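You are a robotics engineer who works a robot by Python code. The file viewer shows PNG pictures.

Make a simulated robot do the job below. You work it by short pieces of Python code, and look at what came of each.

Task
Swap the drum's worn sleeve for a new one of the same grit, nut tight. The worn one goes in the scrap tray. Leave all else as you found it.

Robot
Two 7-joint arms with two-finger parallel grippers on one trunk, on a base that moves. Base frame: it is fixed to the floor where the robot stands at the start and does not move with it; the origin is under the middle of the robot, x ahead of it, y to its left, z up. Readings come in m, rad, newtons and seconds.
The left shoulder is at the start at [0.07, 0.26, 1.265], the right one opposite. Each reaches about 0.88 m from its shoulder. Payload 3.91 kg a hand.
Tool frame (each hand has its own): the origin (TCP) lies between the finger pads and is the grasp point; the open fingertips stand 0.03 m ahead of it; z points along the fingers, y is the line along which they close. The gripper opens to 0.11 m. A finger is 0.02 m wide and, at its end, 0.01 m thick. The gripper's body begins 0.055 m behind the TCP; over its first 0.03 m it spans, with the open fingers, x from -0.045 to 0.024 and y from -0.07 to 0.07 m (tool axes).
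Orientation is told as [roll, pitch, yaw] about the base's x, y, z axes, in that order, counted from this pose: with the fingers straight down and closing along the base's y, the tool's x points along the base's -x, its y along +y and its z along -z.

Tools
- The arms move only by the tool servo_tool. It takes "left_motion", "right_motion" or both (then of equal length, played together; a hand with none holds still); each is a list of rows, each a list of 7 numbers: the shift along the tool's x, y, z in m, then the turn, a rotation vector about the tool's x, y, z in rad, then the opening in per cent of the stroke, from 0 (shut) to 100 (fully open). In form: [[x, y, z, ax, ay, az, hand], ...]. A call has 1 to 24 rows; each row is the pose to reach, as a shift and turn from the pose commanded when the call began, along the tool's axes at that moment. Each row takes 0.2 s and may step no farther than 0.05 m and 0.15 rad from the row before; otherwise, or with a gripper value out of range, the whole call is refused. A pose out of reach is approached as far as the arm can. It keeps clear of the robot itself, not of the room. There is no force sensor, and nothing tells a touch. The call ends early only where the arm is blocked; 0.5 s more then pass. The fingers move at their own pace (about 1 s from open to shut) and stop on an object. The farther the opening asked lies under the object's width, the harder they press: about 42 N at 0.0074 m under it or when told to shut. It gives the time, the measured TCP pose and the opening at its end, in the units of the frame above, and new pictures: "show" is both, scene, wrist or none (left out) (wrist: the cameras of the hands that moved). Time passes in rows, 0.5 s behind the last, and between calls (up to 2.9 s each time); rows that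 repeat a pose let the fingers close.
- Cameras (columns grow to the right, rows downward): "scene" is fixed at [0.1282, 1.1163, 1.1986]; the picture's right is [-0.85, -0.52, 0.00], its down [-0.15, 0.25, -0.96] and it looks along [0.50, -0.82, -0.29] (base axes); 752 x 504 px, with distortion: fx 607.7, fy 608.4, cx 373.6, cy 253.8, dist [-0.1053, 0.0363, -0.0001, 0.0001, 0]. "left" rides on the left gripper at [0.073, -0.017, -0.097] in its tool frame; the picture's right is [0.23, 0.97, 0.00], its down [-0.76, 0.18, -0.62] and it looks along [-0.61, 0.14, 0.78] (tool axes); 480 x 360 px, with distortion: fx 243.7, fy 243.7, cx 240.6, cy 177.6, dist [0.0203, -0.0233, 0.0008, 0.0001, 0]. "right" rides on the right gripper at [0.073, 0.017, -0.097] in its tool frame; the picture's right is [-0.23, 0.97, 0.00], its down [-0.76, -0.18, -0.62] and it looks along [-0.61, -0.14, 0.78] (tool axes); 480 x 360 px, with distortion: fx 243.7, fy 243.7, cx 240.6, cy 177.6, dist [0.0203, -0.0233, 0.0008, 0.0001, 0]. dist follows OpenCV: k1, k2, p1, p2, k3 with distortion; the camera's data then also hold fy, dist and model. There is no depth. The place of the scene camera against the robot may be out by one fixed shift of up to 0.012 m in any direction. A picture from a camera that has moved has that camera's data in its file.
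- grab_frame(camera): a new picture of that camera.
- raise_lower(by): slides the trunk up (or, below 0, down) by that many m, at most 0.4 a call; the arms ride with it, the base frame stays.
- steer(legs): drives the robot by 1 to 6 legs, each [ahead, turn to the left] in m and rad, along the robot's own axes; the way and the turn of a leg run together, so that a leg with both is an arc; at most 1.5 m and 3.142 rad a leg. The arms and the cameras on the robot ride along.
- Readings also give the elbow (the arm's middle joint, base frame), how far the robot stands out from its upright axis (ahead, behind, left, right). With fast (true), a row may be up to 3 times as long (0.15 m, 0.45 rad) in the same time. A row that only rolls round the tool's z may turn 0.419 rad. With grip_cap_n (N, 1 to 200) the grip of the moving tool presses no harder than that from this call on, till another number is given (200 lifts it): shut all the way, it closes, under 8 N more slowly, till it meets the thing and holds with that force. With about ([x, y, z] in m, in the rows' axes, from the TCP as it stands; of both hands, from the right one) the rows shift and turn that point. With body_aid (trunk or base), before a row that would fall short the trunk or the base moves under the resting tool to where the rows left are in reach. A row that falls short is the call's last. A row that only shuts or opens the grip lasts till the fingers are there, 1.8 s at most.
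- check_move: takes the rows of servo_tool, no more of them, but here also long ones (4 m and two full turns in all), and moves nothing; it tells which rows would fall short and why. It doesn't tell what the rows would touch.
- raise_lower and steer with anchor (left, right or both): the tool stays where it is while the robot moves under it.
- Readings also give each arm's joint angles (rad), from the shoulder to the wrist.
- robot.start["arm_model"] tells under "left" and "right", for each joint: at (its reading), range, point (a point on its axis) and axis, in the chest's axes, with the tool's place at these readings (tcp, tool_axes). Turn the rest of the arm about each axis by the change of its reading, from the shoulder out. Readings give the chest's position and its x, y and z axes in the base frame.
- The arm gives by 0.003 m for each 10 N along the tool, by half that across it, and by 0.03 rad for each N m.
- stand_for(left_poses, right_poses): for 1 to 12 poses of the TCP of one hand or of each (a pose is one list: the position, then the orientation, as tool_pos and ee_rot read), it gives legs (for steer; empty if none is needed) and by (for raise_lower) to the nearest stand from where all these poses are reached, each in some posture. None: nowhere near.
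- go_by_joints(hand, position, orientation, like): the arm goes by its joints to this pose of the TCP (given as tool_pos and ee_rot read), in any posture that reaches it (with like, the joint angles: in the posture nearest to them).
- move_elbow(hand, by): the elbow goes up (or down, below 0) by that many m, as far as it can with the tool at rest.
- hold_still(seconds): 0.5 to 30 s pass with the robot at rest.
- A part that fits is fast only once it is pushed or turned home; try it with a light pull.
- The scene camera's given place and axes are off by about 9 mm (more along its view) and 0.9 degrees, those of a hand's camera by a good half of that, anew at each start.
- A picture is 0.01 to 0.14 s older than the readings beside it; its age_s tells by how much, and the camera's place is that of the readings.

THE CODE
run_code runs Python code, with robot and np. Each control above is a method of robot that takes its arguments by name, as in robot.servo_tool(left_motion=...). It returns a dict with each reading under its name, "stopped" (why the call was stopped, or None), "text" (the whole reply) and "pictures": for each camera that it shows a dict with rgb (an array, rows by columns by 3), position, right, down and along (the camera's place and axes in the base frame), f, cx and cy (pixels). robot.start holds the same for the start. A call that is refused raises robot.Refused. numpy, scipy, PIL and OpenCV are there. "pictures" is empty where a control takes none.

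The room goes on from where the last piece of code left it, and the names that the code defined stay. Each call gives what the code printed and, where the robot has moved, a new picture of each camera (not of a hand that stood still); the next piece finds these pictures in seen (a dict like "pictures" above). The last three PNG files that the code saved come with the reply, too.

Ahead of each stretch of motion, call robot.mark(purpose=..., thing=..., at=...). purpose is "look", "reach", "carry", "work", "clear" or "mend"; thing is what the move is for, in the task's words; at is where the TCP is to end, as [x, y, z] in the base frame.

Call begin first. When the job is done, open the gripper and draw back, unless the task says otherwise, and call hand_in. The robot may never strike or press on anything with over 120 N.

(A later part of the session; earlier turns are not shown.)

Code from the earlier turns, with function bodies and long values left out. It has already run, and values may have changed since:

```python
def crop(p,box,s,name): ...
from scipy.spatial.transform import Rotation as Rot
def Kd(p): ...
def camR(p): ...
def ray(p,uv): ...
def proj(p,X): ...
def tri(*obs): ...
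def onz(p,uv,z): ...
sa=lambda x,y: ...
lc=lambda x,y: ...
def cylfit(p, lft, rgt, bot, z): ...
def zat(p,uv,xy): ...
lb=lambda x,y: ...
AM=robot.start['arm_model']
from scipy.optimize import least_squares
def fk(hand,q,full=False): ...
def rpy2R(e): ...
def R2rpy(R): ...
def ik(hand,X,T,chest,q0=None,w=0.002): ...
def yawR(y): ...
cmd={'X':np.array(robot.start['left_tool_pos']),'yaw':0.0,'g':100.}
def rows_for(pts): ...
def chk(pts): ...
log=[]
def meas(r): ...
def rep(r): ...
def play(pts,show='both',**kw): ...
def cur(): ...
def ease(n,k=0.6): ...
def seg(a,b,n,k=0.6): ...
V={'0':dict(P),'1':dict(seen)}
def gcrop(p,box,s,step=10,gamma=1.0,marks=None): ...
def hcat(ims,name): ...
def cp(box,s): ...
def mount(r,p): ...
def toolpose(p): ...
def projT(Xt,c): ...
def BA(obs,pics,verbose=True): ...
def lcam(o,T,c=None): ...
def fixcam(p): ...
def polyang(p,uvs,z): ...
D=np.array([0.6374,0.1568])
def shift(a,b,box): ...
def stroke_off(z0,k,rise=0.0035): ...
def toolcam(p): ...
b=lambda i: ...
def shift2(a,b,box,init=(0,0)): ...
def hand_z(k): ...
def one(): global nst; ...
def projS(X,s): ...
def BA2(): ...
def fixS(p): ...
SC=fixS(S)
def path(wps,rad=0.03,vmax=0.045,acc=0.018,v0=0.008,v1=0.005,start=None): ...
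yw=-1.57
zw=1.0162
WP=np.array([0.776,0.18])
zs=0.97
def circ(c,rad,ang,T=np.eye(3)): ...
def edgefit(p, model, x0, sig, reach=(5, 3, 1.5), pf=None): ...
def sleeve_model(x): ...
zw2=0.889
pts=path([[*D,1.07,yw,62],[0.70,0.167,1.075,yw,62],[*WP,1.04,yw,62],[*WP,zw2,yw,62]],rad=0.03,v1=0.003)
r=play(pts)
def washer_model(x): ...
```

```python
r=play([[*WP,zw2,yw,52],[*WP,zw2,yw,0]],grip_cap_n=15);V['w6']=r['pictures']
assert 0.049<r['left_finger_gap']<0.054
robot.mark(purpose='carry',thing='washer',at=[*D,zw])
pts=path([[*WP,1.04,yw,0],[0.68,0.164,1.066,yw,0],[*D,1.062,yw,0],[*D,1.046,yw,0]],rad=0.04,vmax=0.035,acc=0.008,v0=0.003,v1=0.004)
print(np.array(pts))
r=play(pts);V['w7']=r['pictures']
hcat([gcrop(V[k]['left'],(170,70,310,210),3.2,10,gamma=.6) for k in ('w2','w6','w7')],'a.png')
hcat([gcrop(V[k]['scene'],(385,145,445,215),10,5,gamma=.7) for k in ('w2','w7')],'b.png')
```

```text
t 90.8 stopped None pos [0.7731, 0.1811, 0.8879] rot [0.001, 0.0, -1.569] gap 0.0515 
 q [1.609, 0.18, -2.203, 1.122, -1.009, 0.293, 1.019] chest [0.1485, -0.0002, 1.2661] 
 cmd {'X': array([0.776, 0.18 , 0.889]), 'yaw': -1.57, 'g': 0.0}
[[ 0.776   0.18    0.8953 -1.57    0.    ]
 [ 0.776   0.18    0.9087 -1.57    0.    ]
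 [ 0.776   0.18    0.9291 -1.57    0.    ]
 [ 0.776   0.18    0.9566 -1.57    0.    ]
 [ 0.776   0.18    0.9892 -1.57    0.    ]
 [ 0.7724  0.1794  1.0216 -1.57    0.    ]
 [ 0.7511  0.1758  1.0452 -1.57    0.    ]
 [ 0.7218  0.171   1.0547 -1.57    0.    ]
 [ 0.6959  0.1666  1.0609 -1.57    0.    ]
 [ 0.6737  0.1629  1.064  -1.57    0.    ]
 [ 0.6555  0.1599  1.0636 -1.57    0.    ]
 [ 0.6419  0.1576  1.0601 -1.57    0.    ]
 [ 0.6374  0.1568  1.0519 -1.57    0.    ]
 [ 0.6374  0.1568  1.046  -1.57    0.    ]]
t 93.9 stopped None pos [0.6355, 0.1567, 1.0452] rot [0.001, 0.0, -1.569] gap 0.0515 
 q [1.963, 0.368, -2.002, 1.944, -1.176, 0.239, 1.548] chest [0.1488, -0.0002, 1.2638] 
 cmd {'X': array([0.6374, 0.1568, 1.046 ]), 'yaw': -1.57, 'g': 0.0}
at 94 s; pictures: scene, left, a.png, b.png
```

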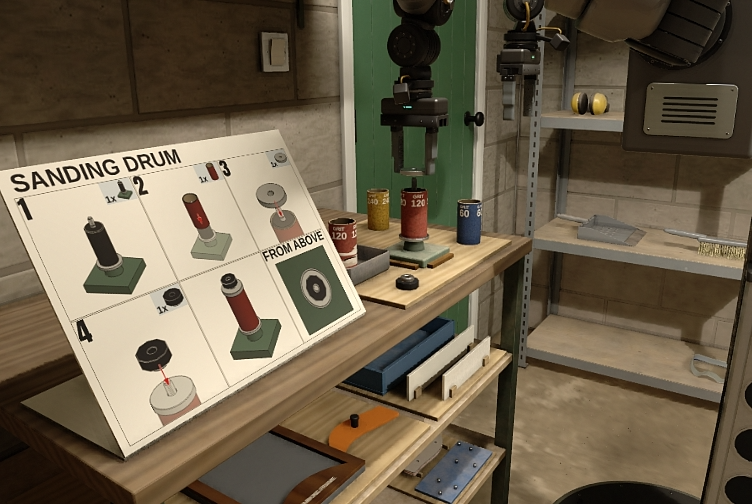

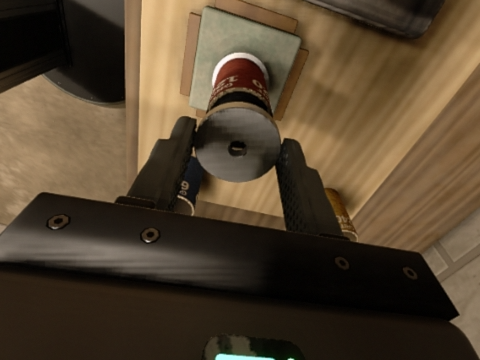

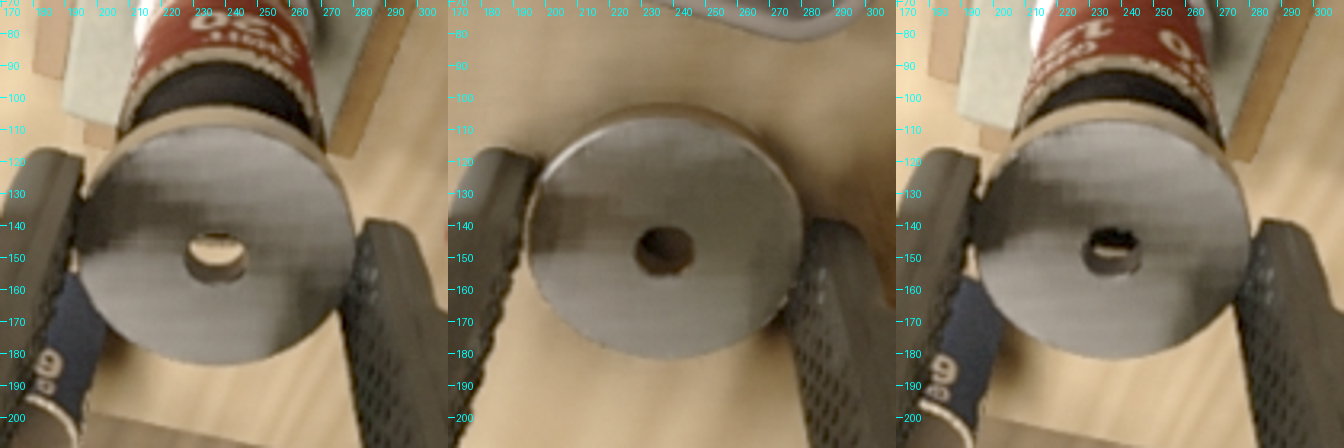

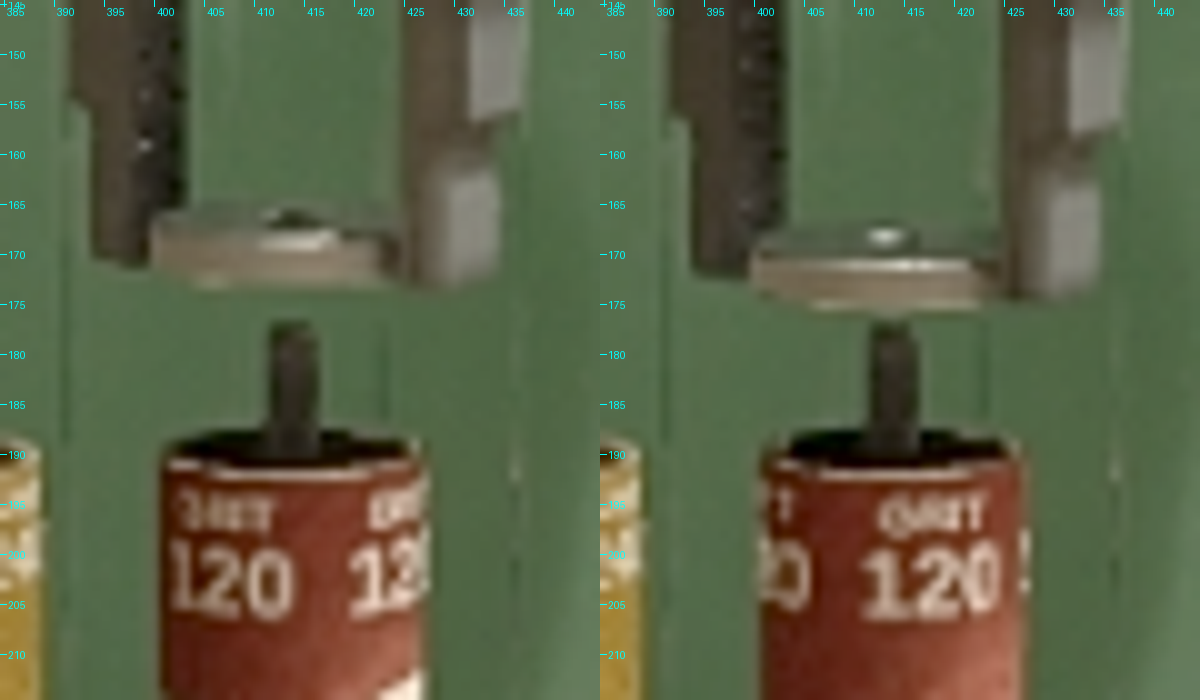

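```python
r=play([[*D,z,yw,0] for z in (1.042,1.039,1.036,1.032)]);V['w8']=r['pictures']
hcat([gcrop(V['w8']['left'],(170,70,310,210),4.5,10,gamma=.6),gcrop(V['w8']['scene'],(385,145,445,215),9,5,gamma=.7)],'a.png')
```

```text
t 95.2 stopped None pos [0.6347, 0.157, 1.0311] rot [0.001, 0.0, -1.569] gap 0.0515 
 q [1.934, 0.365, -2.011, 1.941, -1.168, 0.208, 1.546] chest [0.1489, 0.0002, 1.2638] 
 cmd {'X': array([0.6374, 0.1568, 1.032 ]), 'yaw': -1.57, 'g': 0.0}
at 95 s; pictures: scene, left, a.png
```

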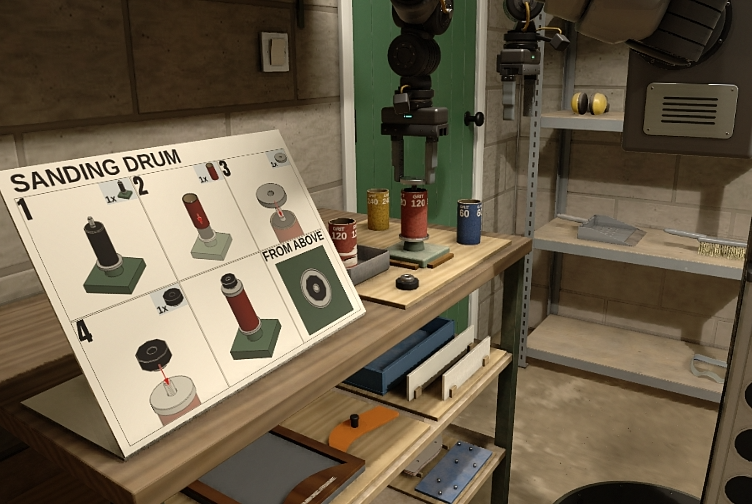

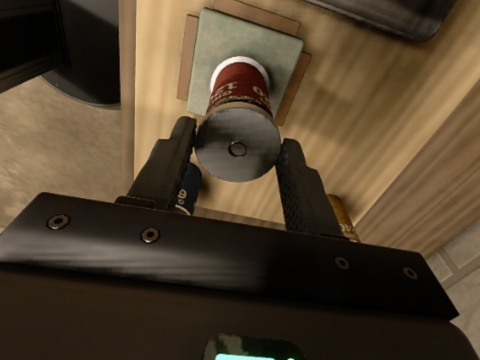

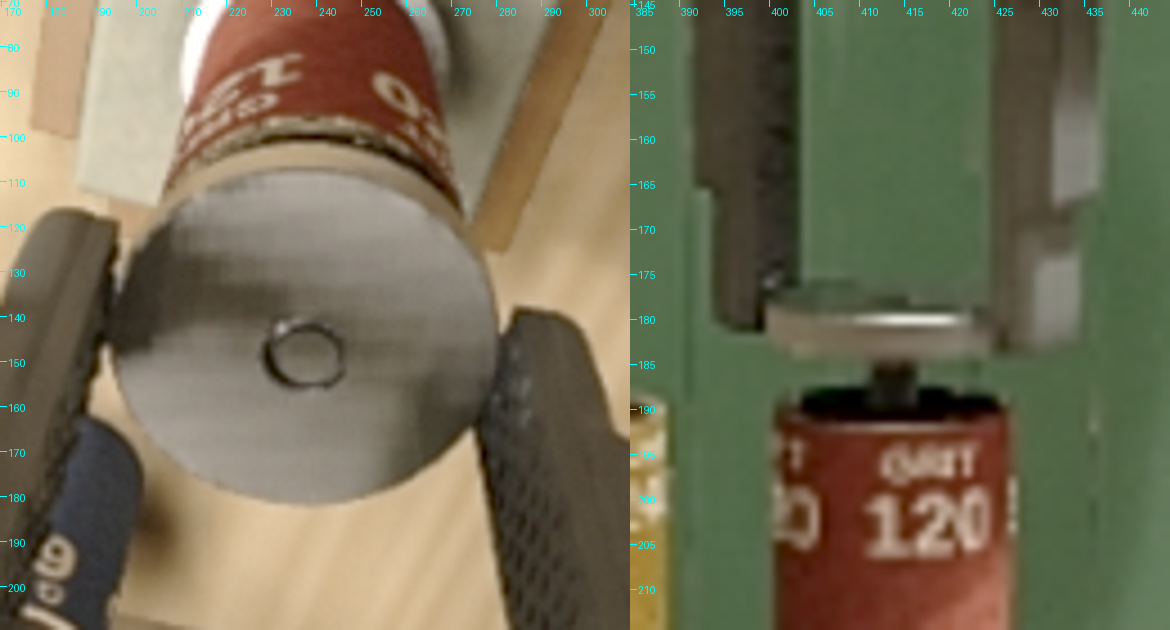

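```python
r=play([[*D,z,yw,0] for z in (1.026,1.020,1.0168)]+[[*D,1.0168,yw,62]]);V['w9']=r['pictures']
hcat([gcrop(V[k]['left'],(170,70,310,210),4.5,10,gamma=.6) for k in ('w0','w9')],'a.png')
hcat([gcrop(V[k]['scene'],(385,165,445,215),9,5,gamma=.7) for k in ('w0','w9')],'b.png')
hcat([gcrop(V['n2']['left'],(192,85,252,145),10,5,gamma=.6),gcrop(V['w9']['scene'],(385,265,430,300),14,5,gamma=.6)],'c.png')
```

```text
t 96.6 stopped None pos [0.6359, 0.1563, 1.014] rot [0.001, 0.0, -1.569] gap 0.0687 
 q [1.901, 0.361, -2.021, 1.93, -1.157, 0.176, 1.539] chest [0.1485, -0.0003, 1.2629] 
 cmd {'X': array([0.6374, 0.1568, 1.0168]), 'yaw': -1.57, 'g': 62.0}
at 97 s; pictures: scene, left, a.png, b.png, c.png
```

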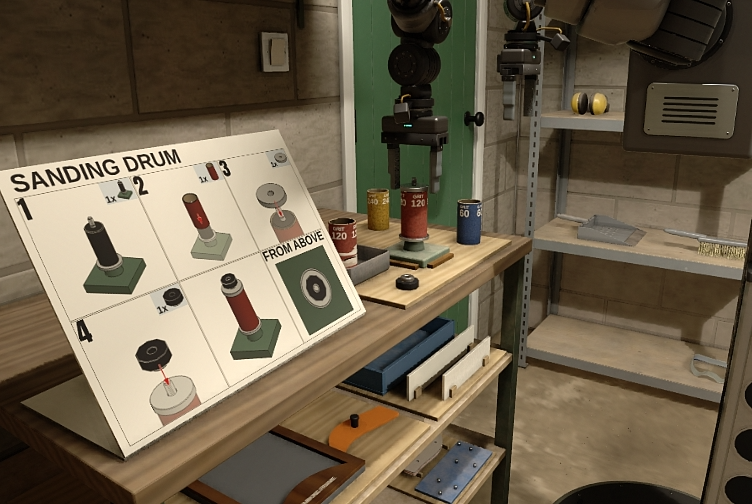

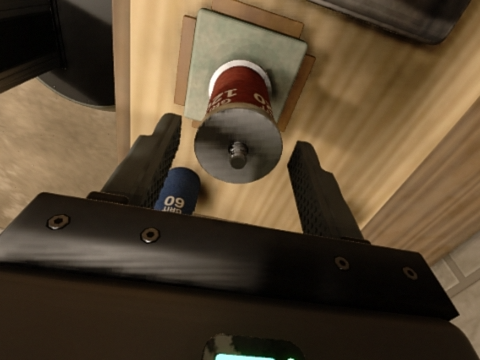

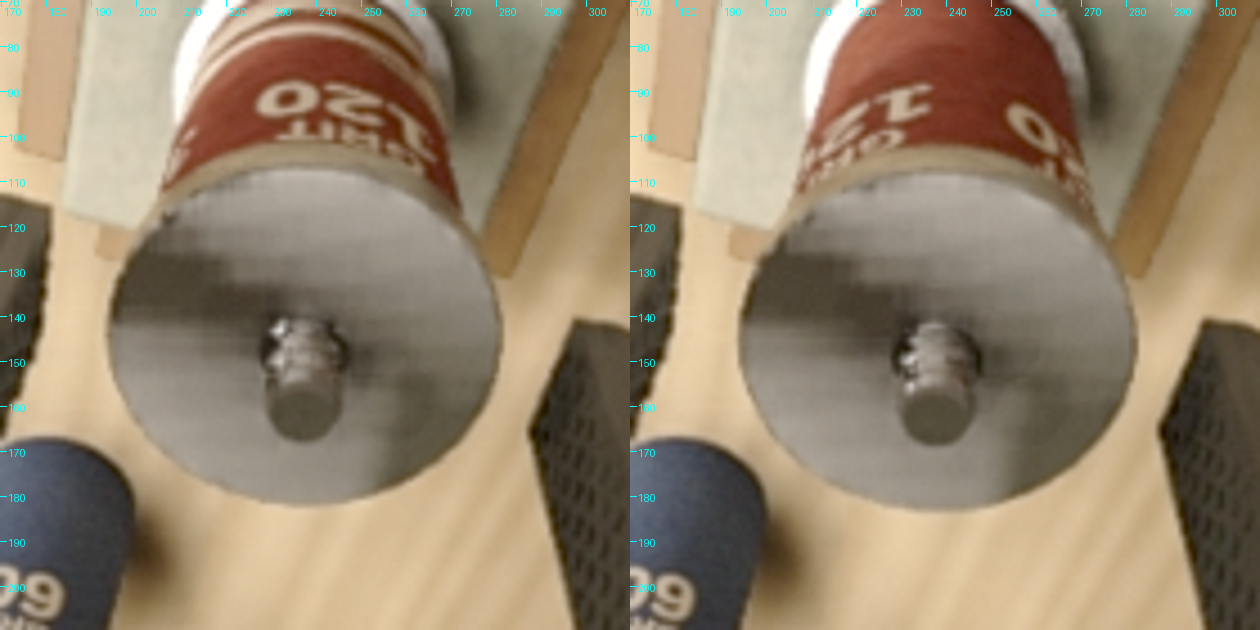

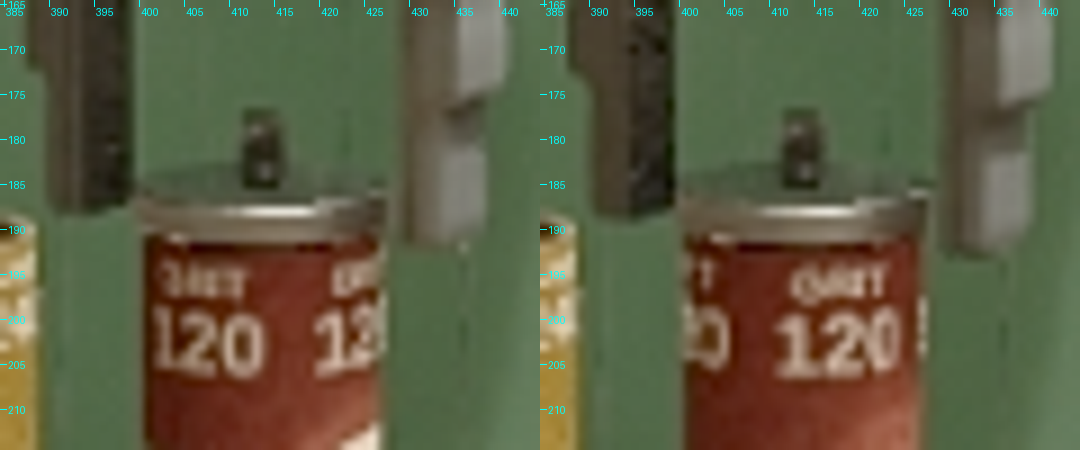

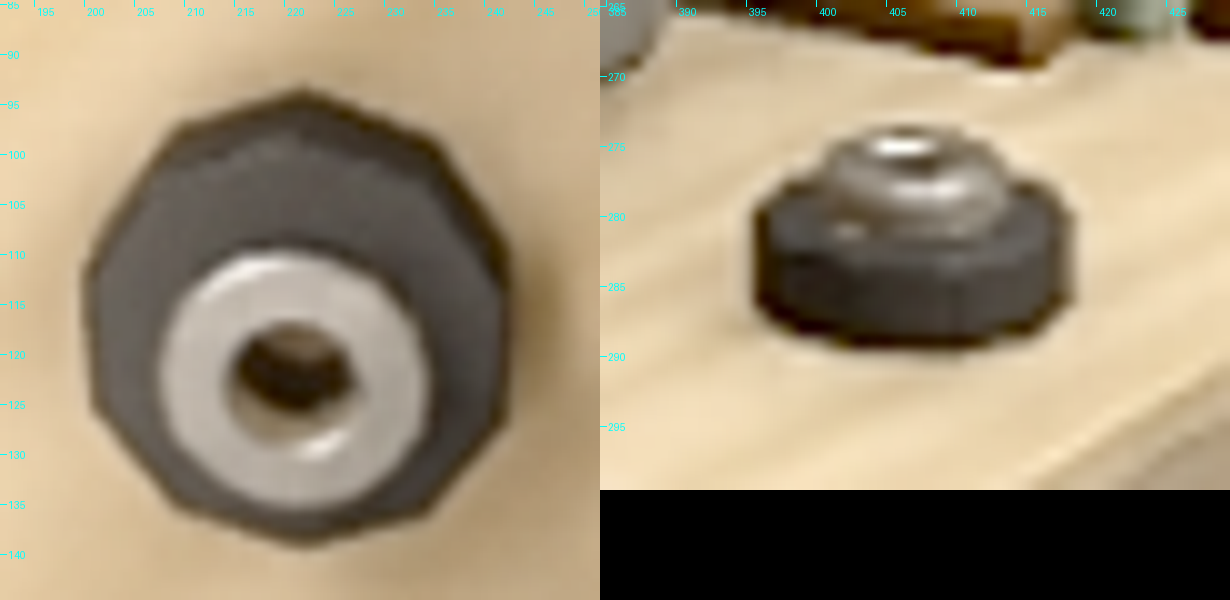

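```python
n10=cp((192,85),10);q=fixcam(V['n2']['left'])
print(polyang(q,[n10(*u) for u in [(93,405),(178,512),(306,548),(430,515),(508,420),(420,178),(290,140),(85,285)]],0.8715))
print(polyang(q,[n10(*u) for u in [(178,127),(303,88),(435,135),(510,250)]],0.859))
print('scene',onz(SC,(406.9,286.0),0.859),onz(SC,(406.9,279.8),0.8715))
print('edge',[onz(SC,u,0.851) for u in [(531,239),(493,264.5),(440,298)]])
def sideT(psi,al,up):
    z=np.array([np.cos(al)*np.cos(psi),np.cos(al)*np.sin(psi),-np.sin(al)]);u=np.array([np.sin(al)*np.cos(psi),np.sin(al)*np.sin(psi),np.cos(al)])
    x=u if up else -u;return np.c_[x,np.cross(z,x),z]
chest=np.array([0.149,0,1.264]);qn=np.array(r['left_joint angles'])
rng=np.random.default_rng(0);rg=np.array(AM['left']['range'])
for name,X,T in [('pick',[0.556,0.30,0.871],sideT(0,0.12,False)),('stud',[0.621,0.157,1.02],sideT(0,-0.12,True))]:
    print(name)
    for i in range(12):
        qq,e=ik('left',np.array(X),T,chest,rg[:,0]+rng.random(7)*(rg[:,1]-rg[:,0]),w=0.0005)
        if e<1e-3: print(qq.round(2),'elbow',(fk('left',qq,True)[2][3]+chest).round(2))
gcrop(V['w9']['scene'],(380,220,560,360),6,10).save('a.png')
```

```text
(array([0.5718, 0.3019]), np.float64(0.018311124377013044), array([-119.9836,  -81.9832,  -45.1836,   -8.5084,   27.3485,  101.4868,
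        135.3592, -153.8659]), np.float64(-9.163683123942807))
(array([0.5719, 0.302 ]), np.float64(0.0180113636271891), array([170.8337, 134.8441,  97.3179,  58.8222]), np.float64(-10.528652273969342))
scene [0.5731 0.2976 0.859 ] [0.5706 0.3022 0.8715]
edge [array([ 0.4933, -0.1009,  0.851 ]), array([0.5009, 0.1006, 0.851 ]), array([0.5122, 0.3006, 0.851 ])]
pick
[ 0.18  0.82 -1.56  2.04  1.46 -0.29  0.36] elbow [0.27 0.52 0.99]
[-0.51  0.27 -0.15  2.1   0.25 -0.13  0.16] elbow [0.07 0.36 0.93]
[-0.33 -0.39  0.72  2.08 -0.79 -0.17 -0.04] elbow [0.13 0.13 0.92]
[-0.19  0.74 -0.97  2.07  1.05 -0.21  0.31] elbow [0.18 0.5  0.97]
stud
[-0.26 -0.08 -0.4   2.25  0.36 -0.26  2.82] elbow [0.15 0.22 0.89]
at 97 s; pictures: a.png
```

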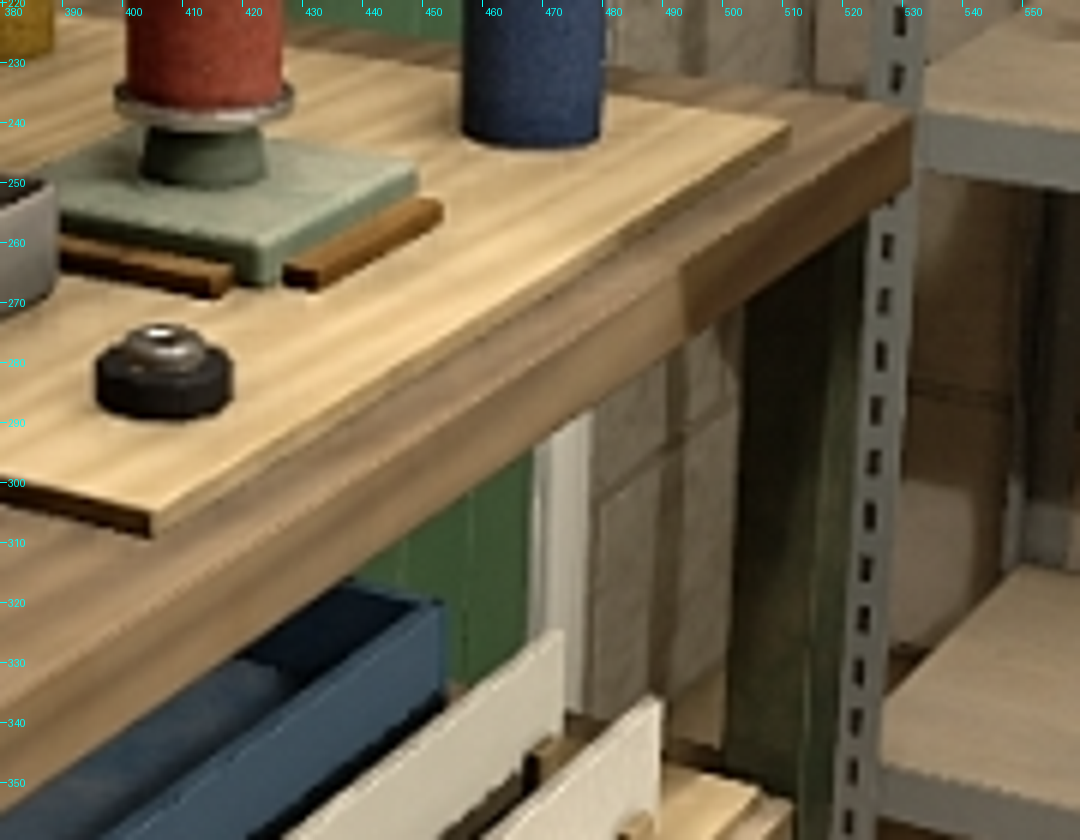

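```python
from scipy.spatial.transform import Slerp
CT={'X':cmd['X'].copy(),'T':yawR(cmd['yaw']),'g':62.}
def rowsT(poses):
    rows=[];prev=np.zeros(3)
    for X,T,g in poses:
        rv=Rot.from_matrix(CT['T'].T@T).as_rotvec();n=np.linalg.norm(rv)
        if n>1e-6:
            alt=rv*(1-2*np.pi/n)
            if np.linalg.norm(alt-prev)<np.linalg.norm(rv-prev): rv=alt
        prev=rv;rows.append([*(CT['T'].T@(np.array(X)-CT['X'])).tolist(),*rv.tolist(),float(g)])
    return rows
def chkT(poses): print(robot.check_move(left_motion=rowsT(poses))['text'])
def rollT(T,a): return T@Rot.from_rotvec([0,0,a]).as_matrix()
def slerp(A,B,t): return Slerp([0,1],Rot.from_matrix([A,B]))(t).as_matrix()
psi=np.radians(-9.5);al=np.radians(6)
Tp=sideT(psi,al,False);NUT=np.array([0.5718+0.0013,0.302,0.865])
Xp=NUT-Tp[:,2]*0.015;Xp[2]=0.8595+0.01+0.03*np.sin(al)+0.0012;print(Xp)
T0=CT['T']
head=[([*D,1.07],T0,62),([0.58,0.22,1.07],slerp(T0,Tp,.3),62),([0.55,0.28,1.02],slerp(T0,Tp,.65),62),(Xp+[-0.02,0,0.05],Tp,62),(Xp,Tp,62)]
chkT(head)
for ps in (-9.5,-30,-50,15):
  Ts=sideT(np.radians(ps),-al,True)
  for sg in (1,-1):
    print(ps,sg,end=' ')
    chkT(head+[(Xp+[-0.01,0,0.06],Tp,0),([0.55,0.28,0.98],rollT(Tp,sg*1.0),0),([0.55,0.25,1.03],rollT(slerp(Tp,rollT(Ts,np.pi),.5),sg*2.0),0),([0.58,0.2,1.05],Ts,0),([0.623,0.16,1.045],Ts,0),([0.623,0.16,1.015],Ts,0)])
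```

```text
[0.5584 0.3045 0.8738]
left hand would fall short: row 3, 4, 5 (row 3: joint 3, 4 at its end (1 is at the shoulder); short by 0.073 m and 0.576 rad; another posture of the arm reaches the last pose; with body_aid the robot looks for a place from which the rows are in reach)
-9.5 1 left hand would fall short: row 3, 4, 5, 6, 7, 8, 9, 10, 11 (row 3: joint 3, 4 at its end (1 is at the shoulder); short by 0.073 m and 0.576 rad; the last pose is in reach with the trunk moved by -0.05 m; with body_aid the robot looks for a place from which the rows are in reach)
-9.5 -1 left hand would fall short: row 3, 4, 5, 6, 7, 8, 11 (row 3: joint 3, 4 at its end (1 is at the shoulder); short by 0.073 m and 0.576 rad; the last pose is in reach with the trunk moved by -0.05 m; with body_aid the robot looks for a place from which the rows are in reach)
-30 1 left hand would fall short: row 3, 4, 5, 6, 7, 8, 9, 10, 11 (row 3: joint 3, 4 at its end (1 is at the shoulder); short by 0.073 m and 0.576 rad; another posture of the arm reaches the last pose; with body_aid the robot looks for a place from which the rows are in reach)
-30 -1 left hand would fall short: row 3, 4, 5, 6, 7, 9, 10, 11 (row 3: joint 3, 4 at its end (1 is at the shoulder); short by 0.073 m and 0.576 rad; another posture of the arm reaches the last pose; with body_aid the robot looks for a place from which the rows are in reach)
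-50 1 left hand would fall short: row 3, 4, 5, 6, 7, 8, 9, 10, 11 (row 3: joint 3, 4 at its end (1 is at the shoulder); short by 0.073 m and 0.576 rad; another posture of the arm reaches the last pose; with body_aid the robot looks for a place from which the rows are in reach)
-50 -1 left hand would fall short: row 3, 4, 5, 6, 7, 9, 10, 11 (row 3: joint 3, 4 at its end (1 is at the shoulder); short by 0.073 m and 0.576 rad; another posture of the arm reaches the last pose; with body_aid the robot looks for a place from which the rows are in reach)
15 1 left hand would fall short: row 3, 4, 5, 6, 7, 8, 9, 10, 11 (row 3: joint 3, 4 at its end (1 is at the shoulder); short by 0.073 m and 0.576 rad; another posture of the arm reaches the last pose; with body_aid the robot looks for a place from which the rows are in reach)
15 -1 left hand would fall short: row 3, 4, 5, 6, 7, 8, 9 (row 3: joint 3, 4 at its end (1 is at the shoulder); short by 0.073 m and 0.576 rad; another posture of the arm reaches the last pose; with body_aid the robot looks for a place from which the rows are in reach)
at 97 s; pictures: scene
```

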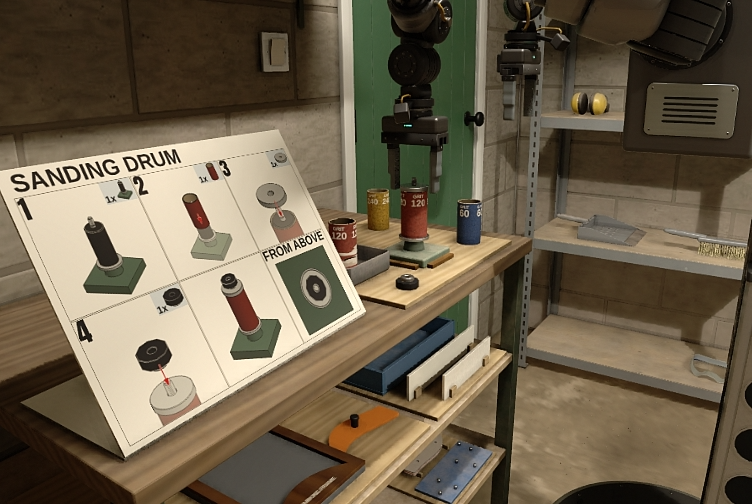

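```python
def margin(q): return np.min(np.minimum(q-rg[:,0],rg[:,1]-q))
def ikc(X,T,ch,q0,wc=0.002):
    mid=rg.mean(1);half=(rg[:,1]-rg[:,0])/2
    def f(q):
        x,t=fk('left',q);return np.r_[x+ch-X,0.2*Rot.from_matrix(t@T.T).as_rotvec(),0.002*(q-q0),wc*((q-mid)/half)**5]
    r_=least_squares(f,np.clip(q0,rg[:,0]+.02,rg[:,1]-.02),bounds=(rg[:,0]+.01,rg[:,1]-.01));return r_.x,np.linalg.norm(r_.fun[:6])
for dz in (0,0.08,0.15):
    ch=chest+[0,0,dz];print('dz',dz)
    q0,e=ikc(np.array([*D,1.08]),T0,ch,qn);print(' start',q0.round(2),round(e,4))
    for seed in ([0.18,0.82,-1.56,2.04,1.3,-0.29,0.36],[-0.4,0.5,-0.5,2.1,0.6,-0.13,0.16]):
        q1,e=ikc(Xp+[-0.02,0,0.04],Tp,ch,np.array(seed));print(' pre',q1.round(2),round(e,4),'elbow',(fk('left',q1,True)[2][3]+ch).round(2))
        for t in np.linspace(0,1,6):
            X,T,pt=fk('left',q0+(q1-q0)*t,True);print('    ',(X+ch).round(3),'z',T[:,2].round(2),'x',T[:,0].round(2),'elb',(pt[3]+ch).round(2))
```

```text
dz 0
 start [ 2.06  0.36 -2.03  1.94 -1.15  0.33  1.54] 0.0
 pre [ 0.04  0.99 -1.37  2.21  1.2  -0.19  0.38] 0.0 elbow [0.23 0.56 1.03]
     [0.637 0.157 1.08 ] z [ 0. -0. -1.] x [-0.  1. -0.] elb [0.55 0.37 1.42]
     [0.572 0.039 1.   ] z [-0.22 -0.57 -0.79] x [ 0.16  0.78 -0.6 ] elb [0.57 0.41 1.28]
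     [ 0.542 -0.019  1.002] z [-0.14 -0.93 -0.33] x [ 0.05  0.33 -0.94] elb [0.53 0.45 1.16]
     [0.566 0.014 1.008] z [ 0.28 -0.96  0.03] x [-0.01 -0.03 -1.  ] elb [0.44 0.49 1.06]
     [0.585 0.134 0.97 ] z [ 0.75 -0.66  0.08] x [-0.   -0.12 -0.99] elb [0.34 0.53 1.02]
     [0.538 0.304 0.914] z [ 0.98 -0.16 -0.1 ] x [-0.1   0.02 -0.99] elb [0.23 0.56 1.03]
 pre [-0.49  0.72 -0.47  2.23  0.56 -0.16  0.34] 0.0 elbow [0.1  0.5  0.99]
     [0.637 0.157 1.08 ] z [ 0. -0. -1.] x [-0.  1. -0.] elb [0.55 0.37 1.42]
     [0.546 0.006 1.01 ] z [-0.29 -0.57 -0.77] x [ 0.2   0.75 -0.63] elb [0.58 0.39 1.25]
     [ 0.513 -0.066  1.039] z [-0.24 -0.94 -0.23] x [ 0.05  0.23 -0.97] elb [0.52 0.42 1.09]
     [ 0.558 -0.026  1.051] z [ 0.22 -0.96  0.16] x [-0.02 -0.16 -0.99] elb [0.4  0.44 0.98]
     [0.592 0.114 0.99 ] z [ 0.74 -0.65  0.15] x [ 0.01 -0.21 -0.98] elb [0.25 0.47 0.95]
     [0.538 0.304 0.914] z [ 0.98 -0.16 -0.1 ] x [-0.1   0.02 -0.99] elb [0.1  0.5  0.99]
dz 0.08
 start [ 1.88  0.35 -2.05  1.91 -1.13  0.15  1.53] 0.0
 pre [ 0.03  0.88 -1.39  1.9   1.19 -0.08  0.56] 0.0 elbow [0.23 0.53 1.08]
     [0.637 0.157 1.08 ] z [ 0. -0. -1.] x [-0.  1. -0.] elb [0.57 0.36 1.44]
     [0.577 0.035 1.012] z [-0.18 -0.56 -0.81] x [ 0.02  0.82 -0.58] elb [0.57 0.4  1.31]
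     [ 0.563 -0.023  1.008] z [-0.05 -0.91 -0.41] x [-0.12  0.41 -0.9 ] elb [0.52 0.44 1.2 ]
     [0.589 0.012 0.999] z [ 0.35 -0.93 -0.1 ] x [-0.18  0.04 -0.98] elb [0.44 0.47 1.11]
     [0.597 0.133 0.956] z [ 0.77 -0.64 -0.03] x [-0.13 -0.1  -0.99] elb [0.33 0.5  1.07]
     [0.538 0.304 0.914] z [ 0.98 -0.16 -0.1 ] x [-0.1   0.02 -0.99] elb [0.23 0.53 1.08]
 pre [-0.45  0.62 -0.5   1.95  0.53  0.05  0.39] 0.0 elbow [0.1  0.47 1.05]
     [0.637 0.157 1.08 ] z [ 0. -0. -1.] x [-0.  1. -0.] elb [0.57 0.36 1.44]
     [ 0.547 -0.001  1.028] z [-0.27 -0.58 -0.77] x [ 0.09  0.78 -0.62] elb [0.57 0.38 1.28]
     [ 0.525 -0.078  1.058] z [-0.19 -0.94 -0.27] x [-0.09  0.29 -0.95] elb [0.51 0.4  1.14]
     [ 0.574 -0.041  1.061] z [ 0.25 -0.96  0.09] x [-0.15 -0.13 -0.98] elb [0.39 0.42 1.05]
     [0.603 0.102 0.993] z [ 0.75 -0.66  0.09] x [-0.08 -0.22 -0.97] elb [0.24 0.44 1.01]
     [0.538 0.304 0.914] z [ 0.98 -0.16 -0.1 ] x [-0.1   0.02 -0.99] elb [0.1  0.47 1.05]
dz 0.15
 start [ 1.72  0.34 -2.08  1.84 -1.1   0.02  1.47] 0.0
 pre [ 0.02  0.75 -1.38  1.59  1.18  0.02  0.72] 0.0 elbow [0.23 0.5  1.12]
     [0.637 0.157 1.08 ] z [-0. -0. -1.] x [-0.  1. -0.] elb [0.58 0.36 1.45]
     [0.587 0.034 1.018] z [-0.13 -0.55 -0.83] x [-0.08  0.84 -0.54] elb [0.57 0.39 1.33]
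     [ 0.584 -0.022  1.005] z [ 0.03 -0.88 -0.48] x [-0.25  0.46 -0.85] elb [0.51 0.42 1.23]
     [0.61  0.014 0.986] z [ 0.41 -0.89 -0.21] x [-0.31  0.08 -0.95] elb [0.43 0.44 1.16]
     [0.608 0.136 0.943] z [ 0.79 -0.6  -0.12] x [-0.21 -0.09 -0.97] elb [0.33 0.47 1.12]
     [0.538 0.304 0.914] z [ 0.98 -0.16 -0.1 ] x [-0.1   0.02 -0.99] elb [0.23 0.5  1.12]
 pre [-0.4   0.53 -0.51  1.68  0.5   0.24  0.43] 0.0 elbow [0.11 0.44 1.09]
     [0.637 0.157 1.08 ] z [-0. -0. -1.] x [-0.  1. -0.] elb [0.58 0.36 1.45]
     [ 0.554 -0.006  1.04 ] z [-0.24 -0.58 -0.78] x [ 0.    0.8  -0.59] elb [0.57 0.37 1.31]
     [ 0.542 -0.085  1.067] z [-0.14 -0.94 -0.32] x [-0.19  0.34 -0.92] elb [0.5  0.38 1.19]
     [ 0.592 -0.05   1.063] z [ 0.29 -0.96  0.02] x [-0.25 -0.09 -0.96] elb [0.38 0.4  1.1 ]
     [0.616 0.095 0.993] z [ 0.76 -0.65  0.04] x [-0.14 -0.22 -0.97] elb [0.25 0.42 1.07]
     [0.538 0.304 0.914] z [ 0.98 -0.16 -0.1 ] x [-0.1   0.02 -0.99] elb [0.11 0.44 1.09]
at 97 s; pictures: none, as the robot has not moved
```

```python
def mkT(z,x):
    z=np.array(z,float);z/=np.linalg.norm(z);x=np.array(x,float);x-=z*(x@z);x/=np.linalg.norm(x);return np.c_[x,np.cross(z,x),z]
Ta=mkT([0.05,-0.6,-0.8],[-0.1,0.8,-0.6]);Tb=mkT([0.25,-0.9,-0.3],[-0.15,0.27,-0.95]);Tc=mkT([0.72,-0.67,-0.12],[-0.1,0.05,-1])
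head=[([*D,1.075],T0,62),([0.58,0.15,1.09],Ta,62),([0.54,0.15,1.06],Tb,62),([0.54,0.22,0.99],Tc,62),(Xp+[-0.02,0,0.04],Tp,62),(Xp,Tp,62)]
def lower(ps,dz): return [(np.array(X)-[0,0,dz],T,g) for X,T,g in ps]
for dz in (0,0.08):
  print('dz',dz);chkT(lower(head,dz))
  for ps in (-9.5,-30,-50):
    Ts=sideT(np.radians(ps),-al,True)
    for sg in (1,-1):
      print(ps,sg,end=' ')
      chkT(lower(head+[(Xp+[-0.01,0,0.06],Tp,0),([0.55,0.28,0.98],rollT(Tp,sg*1.0),0),([0.55,0.25,1.03],rollT(slerp(Tp,rollT(Ts,np.pi),.5),sg*2.0),0),([0.58,0.2,1.05],Ts,0),([0.623,0.16,1.045],Ts,0),([0.623,0.16,1.015],Ts,0)],dz))
```

```text
dz 0
every row is in reach
-9.5 1 left hand would fall short: row 9, 10, 11, 12 (row 9: joint 4 at its end (1 is at the shoulder); short by 0.02 m and 0.349 rad; the last pose is in reach with the trunk moved by -0.05 m; with body_aid the robot looks for a place from which the rows are in reach)
-9.5 -1 left hand would fall short: row 9, 12 (row 9: joint 4 at its end (1 is at the shoulder); short by 0.008 m and 0.122 rad; the last pose is in reach with the trunk moved by -0.05 m; with body_aid the robot looks for a place from which the rows are in reach)
-30 1 every row is in reach
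-30 -1 left hand would fall short: row 10, 11, 12 (row 10: joint 7 at its end (1 is at the shoulder); short by 0.033 m and 0.925 rad; another posture of the arm reaches the last pose; with body_aid the robot looks for a place from which the rows are in reach)
-50 1 every row is in reach
-50 -1 left hand would fall short: row 10, 11, 12 (row 10: joint 7 at its end (1 is at the shoulder); short by 0.043 m and 1.239 rad; another posture of the arm reaches the last pose; with body_aid the robot looks for a place from which the rows are in reach)
dz 0.08
every row is in reach
-9.5 1 left hand would fall short: row 10, 11 (row 10: joint 5, 7 at its end (1 is at the shoulder); short by 0.004 m and 0.07 rad; another posture of the arm reaches the last pose; with body_aid the robot looks for a place from which the rows are in reach)
-9.5 -1 left hand would fall short: row 10, 11 (row 10: the arm would meet the robot's body; short by 0.008 m and 0.209 rad; another posture of the arm reaches the last pose; with body_aid the robot looks for a place from which the rows are in reach)
-30 1 every row is in reach
-30 -1 left hand would fall short: row 10, 11, 12 (row 10: the arm would meet the robot's body; short by 0.023 m and 0.646 rad; another posture of the arm reaches the last pose; with body_aid the robot looks for a place from which the rows are in reach)
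-50 1 every row is in reach
-50 -1 left hand would fall short: row 10, 11, 12 (row 10: joint 5, 7 at its end (1 is at the shoulder); short by 0.029 m and 0.82 rad; another posture of the arm reaches the last pose; with body_aid the robot looks for a place from which the rows are in reach)
at 97 s; pictures: scene
```

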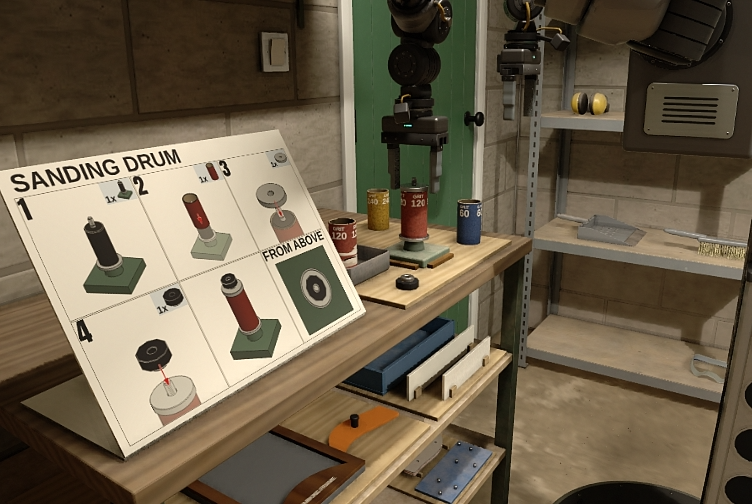

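```python
def mix(a,b,t): return (a[0]+(b[0]-a[0])*t,slerp(a[1],b[1],t),a[2]+(b[2]-a[2])*t)
def pathT(wps,rad=0.04,vmax=0.045,acc=0.015,v0=0.008,v1=0.005,wmax=0.14):
    W=[(CT['X'],CT['T'],CT['g'])]+[(np.array(X,float),T,float(g)) for X,T,g in wps]
    def dist(a,b): return max(np.linalg.norm(a[0]-b[0]),Rot.from_matrix(a[1].T@b[1]).magnitude()*vmax/wmax,1e-6)
    Q=[W[0]]
    for i in range(1,len(W)-1):
        a,b,c=W[i-1:i+2];p=mix(b,a,min(rad/dist(a,b),0.5));n=mix(b,c,min(rad/dist(b,c),0.5))
        Q+=[mix(mix(p,b,t),mix(b,n,t),t) for t in np.linspace(0,1,12)]
    Q.append(W[-1]);s=np.r_[0,np.cumsum([dist(a,b) for a,b in zip(Q[:-1],Q[1:])])];Ls=s[-1]
    u=np.linspace(0,Ls,600);v=np.minimum(vmax,np.minimum(np.sqrt(v0**2+2*acc*u),np.sqrt(v1**2+1.2*acc*(Ls-u))))
    t=np.r_[0,np.cumsum(np.diff(u)/(0.5*(v[1:]+v[:-1])))];n=int(np.ceil(t[-1]));out=[]
    for x in np.interp(np.arange(1,n+1)/n*t[-1],t,u):
        j=min(np.searchsorted(s,x,side='right')-1,len(Q)-2);out.append(mix(Q[j],Q[j+1],float(np.clip((x-s[j])/(s[j+1]-s[j]),0,1))))
    return out
def playT(ps,show='both',**kw):
    r=robot.servo_tool(left_motion=rowsT(ps),show=show,**kw);CT.update(X=np.array(ps[-1][0],float),T=ps[-1][1],g=ps[-1][2])
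    X,e,g=meas(r);log.append(dict(r=r,cmd=dict(CT)))
    print('t',r['time'],'stopped',r['stopped'],'pos',X,'err',X-CT['X'],'rot err',Rot.from_matrix(rpy2R(e)@CT['T'].T).as_rotvec(),'gap',g,'\n q',r['left_joint angles'],'elbow',r['left_elbow'],'chest',r['chest position']);return r
HP=np.array([[x,y,z] for x in(-.01,.01) for y in (-.048,.048) for z in (0.03,-0.05)]+[[x,y,z] for x in(-.045,.024) for y in (-.07,.07) for z in (-0.055,-0.085)]+[[x,y,z] for x in(.05,.1) for y in (-.04,.005) for z in (-0.078,-0.125)])
def clear(ps):
    for X,T,g in ps:
        W=X+HP@T.T;edge=0.498+0.047*W[:,1]
        tb=np.maximum(edge-W[:,0],W[:,2]-np.where(W[:,0]>edge+0.02,0.859,0.851)).min()
        dr=np.maximum(np.hypot(W[:,0]-0.636,W[:,1]-0.157)-0.026,W[:,2]-1.01).min()
        print(X.round(3),T[:,2].round(2),'table %.3f drum %.3f'%(tb,dr),'wrist',(X-0.19*T[:,2]).round(2))
Xpre=Xp+[-0.015,0.002,0.025]
ps=pathT([([*D,1.072],T0,62),([0.58,0.16,1.09],Ta,62),([0.54,0.17,1.06],Tb,62),([0.54,0.23,0.99],Tc,62),(Xpre,Tp,55)])
print(len(ps));clear(ps);chkT(ps[:24])
```

```text
22
[0.637 0.157 1.032] [ 0.  0. -1.] table 0.143 drum 0.022 wrist [0.64 0.16 1.22]
[0.636 0.157 1.06 ] [ 0.   -0.01 -1.  ] table 0.171 drum 0.023 wrist [0.64 0.16 1.25]
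[0.625 0.157 1.076] [ 0.01 -0.14 -0.99] table 0.186 drum 0.035 wrist [0.62 0.18 1.26]
[0.613 0.158 1.08 ] [ 0.01 -0.27 -0.96] table 0.189 drum 0.038 wrist [0.61 0.21 1.26]
[0.601 0.159 1.083] [ 0.02 -0.39 -0.92] table 0.193 drum 0.042 wrist [0.6  0.23 1.26]
[0.589 0.159 1.087] [ 0.04 -0.51 -0.86] table 0.197 drum 0.046 wrist [0.58 0.26 1.25]
[0.579 0.161 1.087] [ 0.06 -0.62 -0.78] table 0.198 drum 0.047 wrist [0.57 0.28 1.24]
[0.57  0.163 1.082] [ 0.1  -0.71 -0.7 ] table 0.194 drum 0.043 wrist [0.55 0.3  1.21]
[0.562 0.165 1.076] [ 0.14 -0.79 -0.6 ] table 0.184 drum 0.039 wrist [0.53 0.31 1.19]
[0.553 0.167 1.07 ] [ 0.18 -0.85 -0.49] table 0.170 drum 0.035 wrist [0.52 0.33 1.16]
[0.545 0.169 1.063] [ 0.23 -0.9  -0.38] table 0.149 drum 0.030 wrist [0.5  0.34 1.13]
[0.54  0.178 1.051] [ 0.33 -0.9  -0.29] table 0.126 drum 0.020 wrist [0.48 0.35 1.11]
[0.54  0.192 1.034] [ 0.45 -0.86 -0.24] table 0.105 drum 0.025 wrist [0.46 0.36 1.08]
[0.54  0.206 1.018] [ 0.56 -0.81 -0.2 ] table 0.084 drum 0.038 wrist [0.43 0.36 1.06]
[0.54  0.22  1.001] [ 0.66 -0.73 -0.15] table 0.063 drum 0.057 wrist [0.41 0.36 1.03]
[0.54  0.236 0.983] [ 0.76 -0.64 -0.12] table 0.042 drum 0.078 wrist [0.4  0.36 1.01]
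[0.541 0.254 0.962] [ 0.84 -0.53 -0.12] table 0.045 drum 0.076 wrist [0.38 0.36 0.98]
[0.542 0.271 0.941] [ 0.9  -0.42 -0.11] table 0.049 drum 0.078 wrist [0.37 0.35 0.96]
[0.542 0.285 0.924] [ 0.94 -0.32 -0.11] table 0.048 drum 0.082 wrist [0.36 0.35 0.95]
[0.543 0.296 0.912] [ 0.96 -0.24 -0.11] table 0.039 drum 0.087 wrist [0.36 0.34 0.93]
[0.543 0.303 0.903] [ 0.98 -0.19 -0.11] table 0.031 drum 0.091 wrist [0.36 0.34 0.92]
[0.543 0.306 0.899] [ 0.98 -0.16 -0.1 ] table 0.027 drum 0.094 wrist [0.36 0.34 0.92]
every row is in reach
at 97 s; pictures: scene
```

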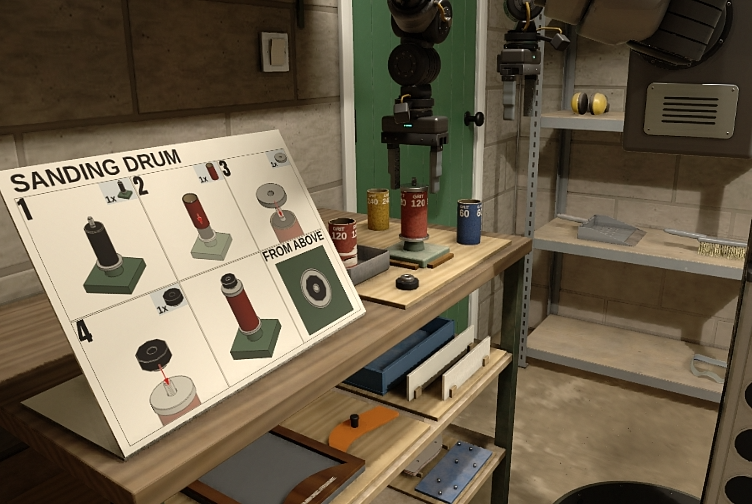

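```python
robot.mark(purpose='mend',thing='nut',at=Xp.round(4).tolist())
r=playT(ps);V['f0']=r['pictures']
def fingerpts(X,T,gap):
    return np.array([X+T@[x,s*(gap/2+t),0.03] for x in(-.01,.01) for s in(-1,1) for t in (0,0.01)])
X,e,g=meas(r)
gcrop(V['f0']['scene'],(380,235,500,335),9,5,gamma=.7,marks=proj(SC,fingerpts(X,rpy2R(e),g))).save('a.png')
```

```text
t 101.5 stopped None pos [0.5399 0.3059 0.8985] err [-0.0035 -0.0006 -0.0003] rot err [0.0058 0.0051 0.0006] gap 0.0612 
 q [0.251, 0.981, -1.691, 2.15, 1.375, -0.197, 0.431] elbow [0.2761, 0.5556, 1.0305] chest [0.1483, 0.0005, 1.2624]
at 101 s; pictures: scene, left, a.png
```

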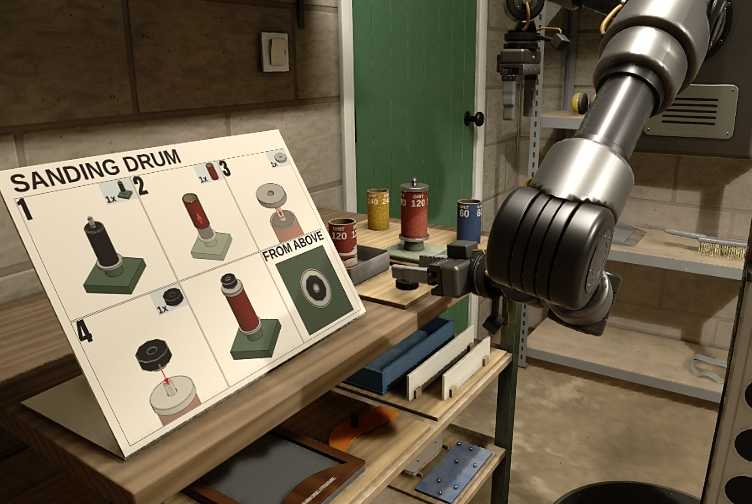

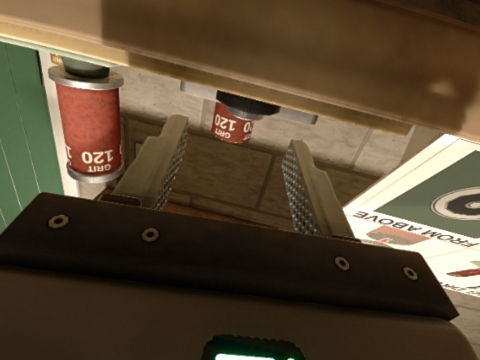

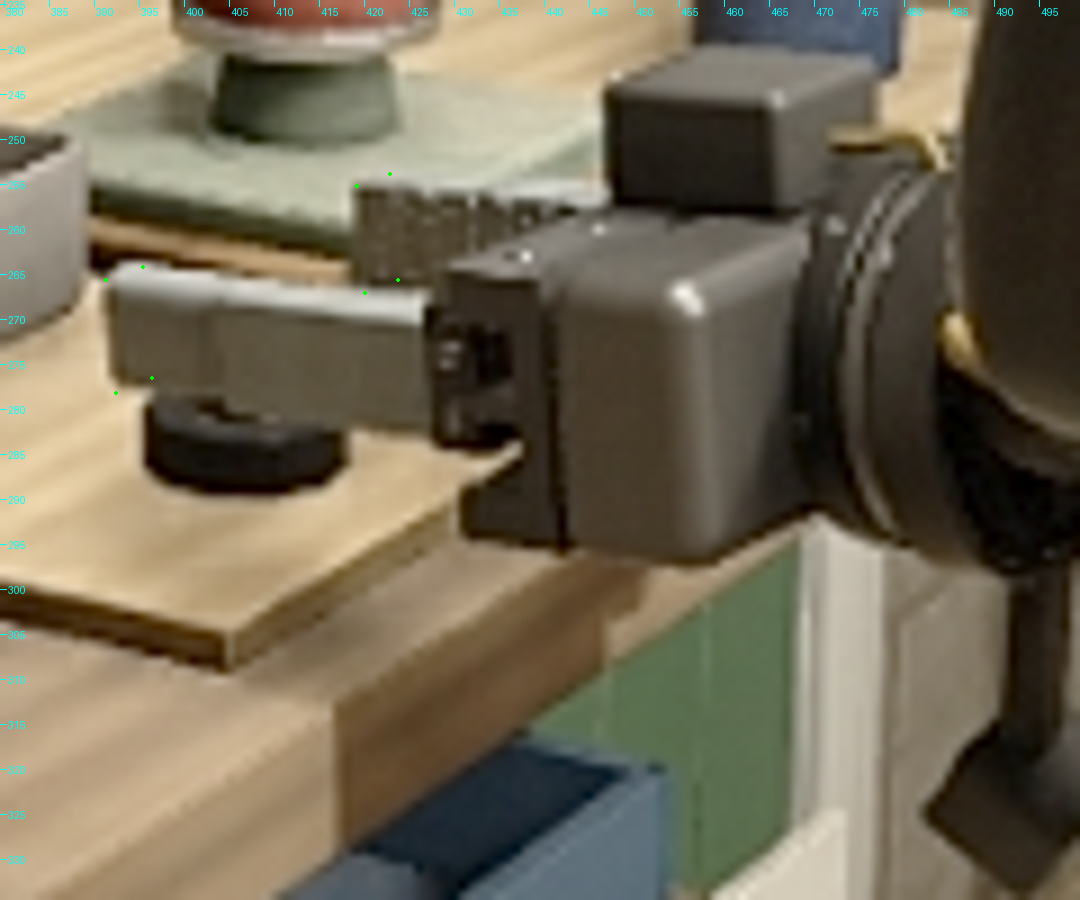

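```python
Xg=np.array([0.5600,0.305,0.8732])
ps=pathT([(Xg+[-0.003,0,0.008],Tp,50),(Xg,Tp,46)],rad=0.01,acc=0.008,v0=0.005,v1=0.003);print(len(ps))
r=playT(ps+[(Xg,Tp,0.)],grip_cap_n=15);V['f1']=r['pictures']
X,e,g=meas(r)
gcrop(V['f1']['scene'],(380,245,500,345),9,5,gamma=.7,marks=proj(SC,fingerpts(X,rpy2R(e),g))).save('a.png')
```

```text
4
t 104.3 stopped None pos [0.5582 0.3063 0.8726] err [-0.0018  0.0013 -0.0006] rot err [ 0.002  -0.0013 -0.0003] gap 0.0352 
 q [0.178, 0.941, -1.531, 2.03, 1.257, -0.188, 0.515] elbow [0.2613, 0.547, 1.0225] chest [0.1477, -0.0007, 1.264]
at 104 s; pictures: scene, left, a.png
```

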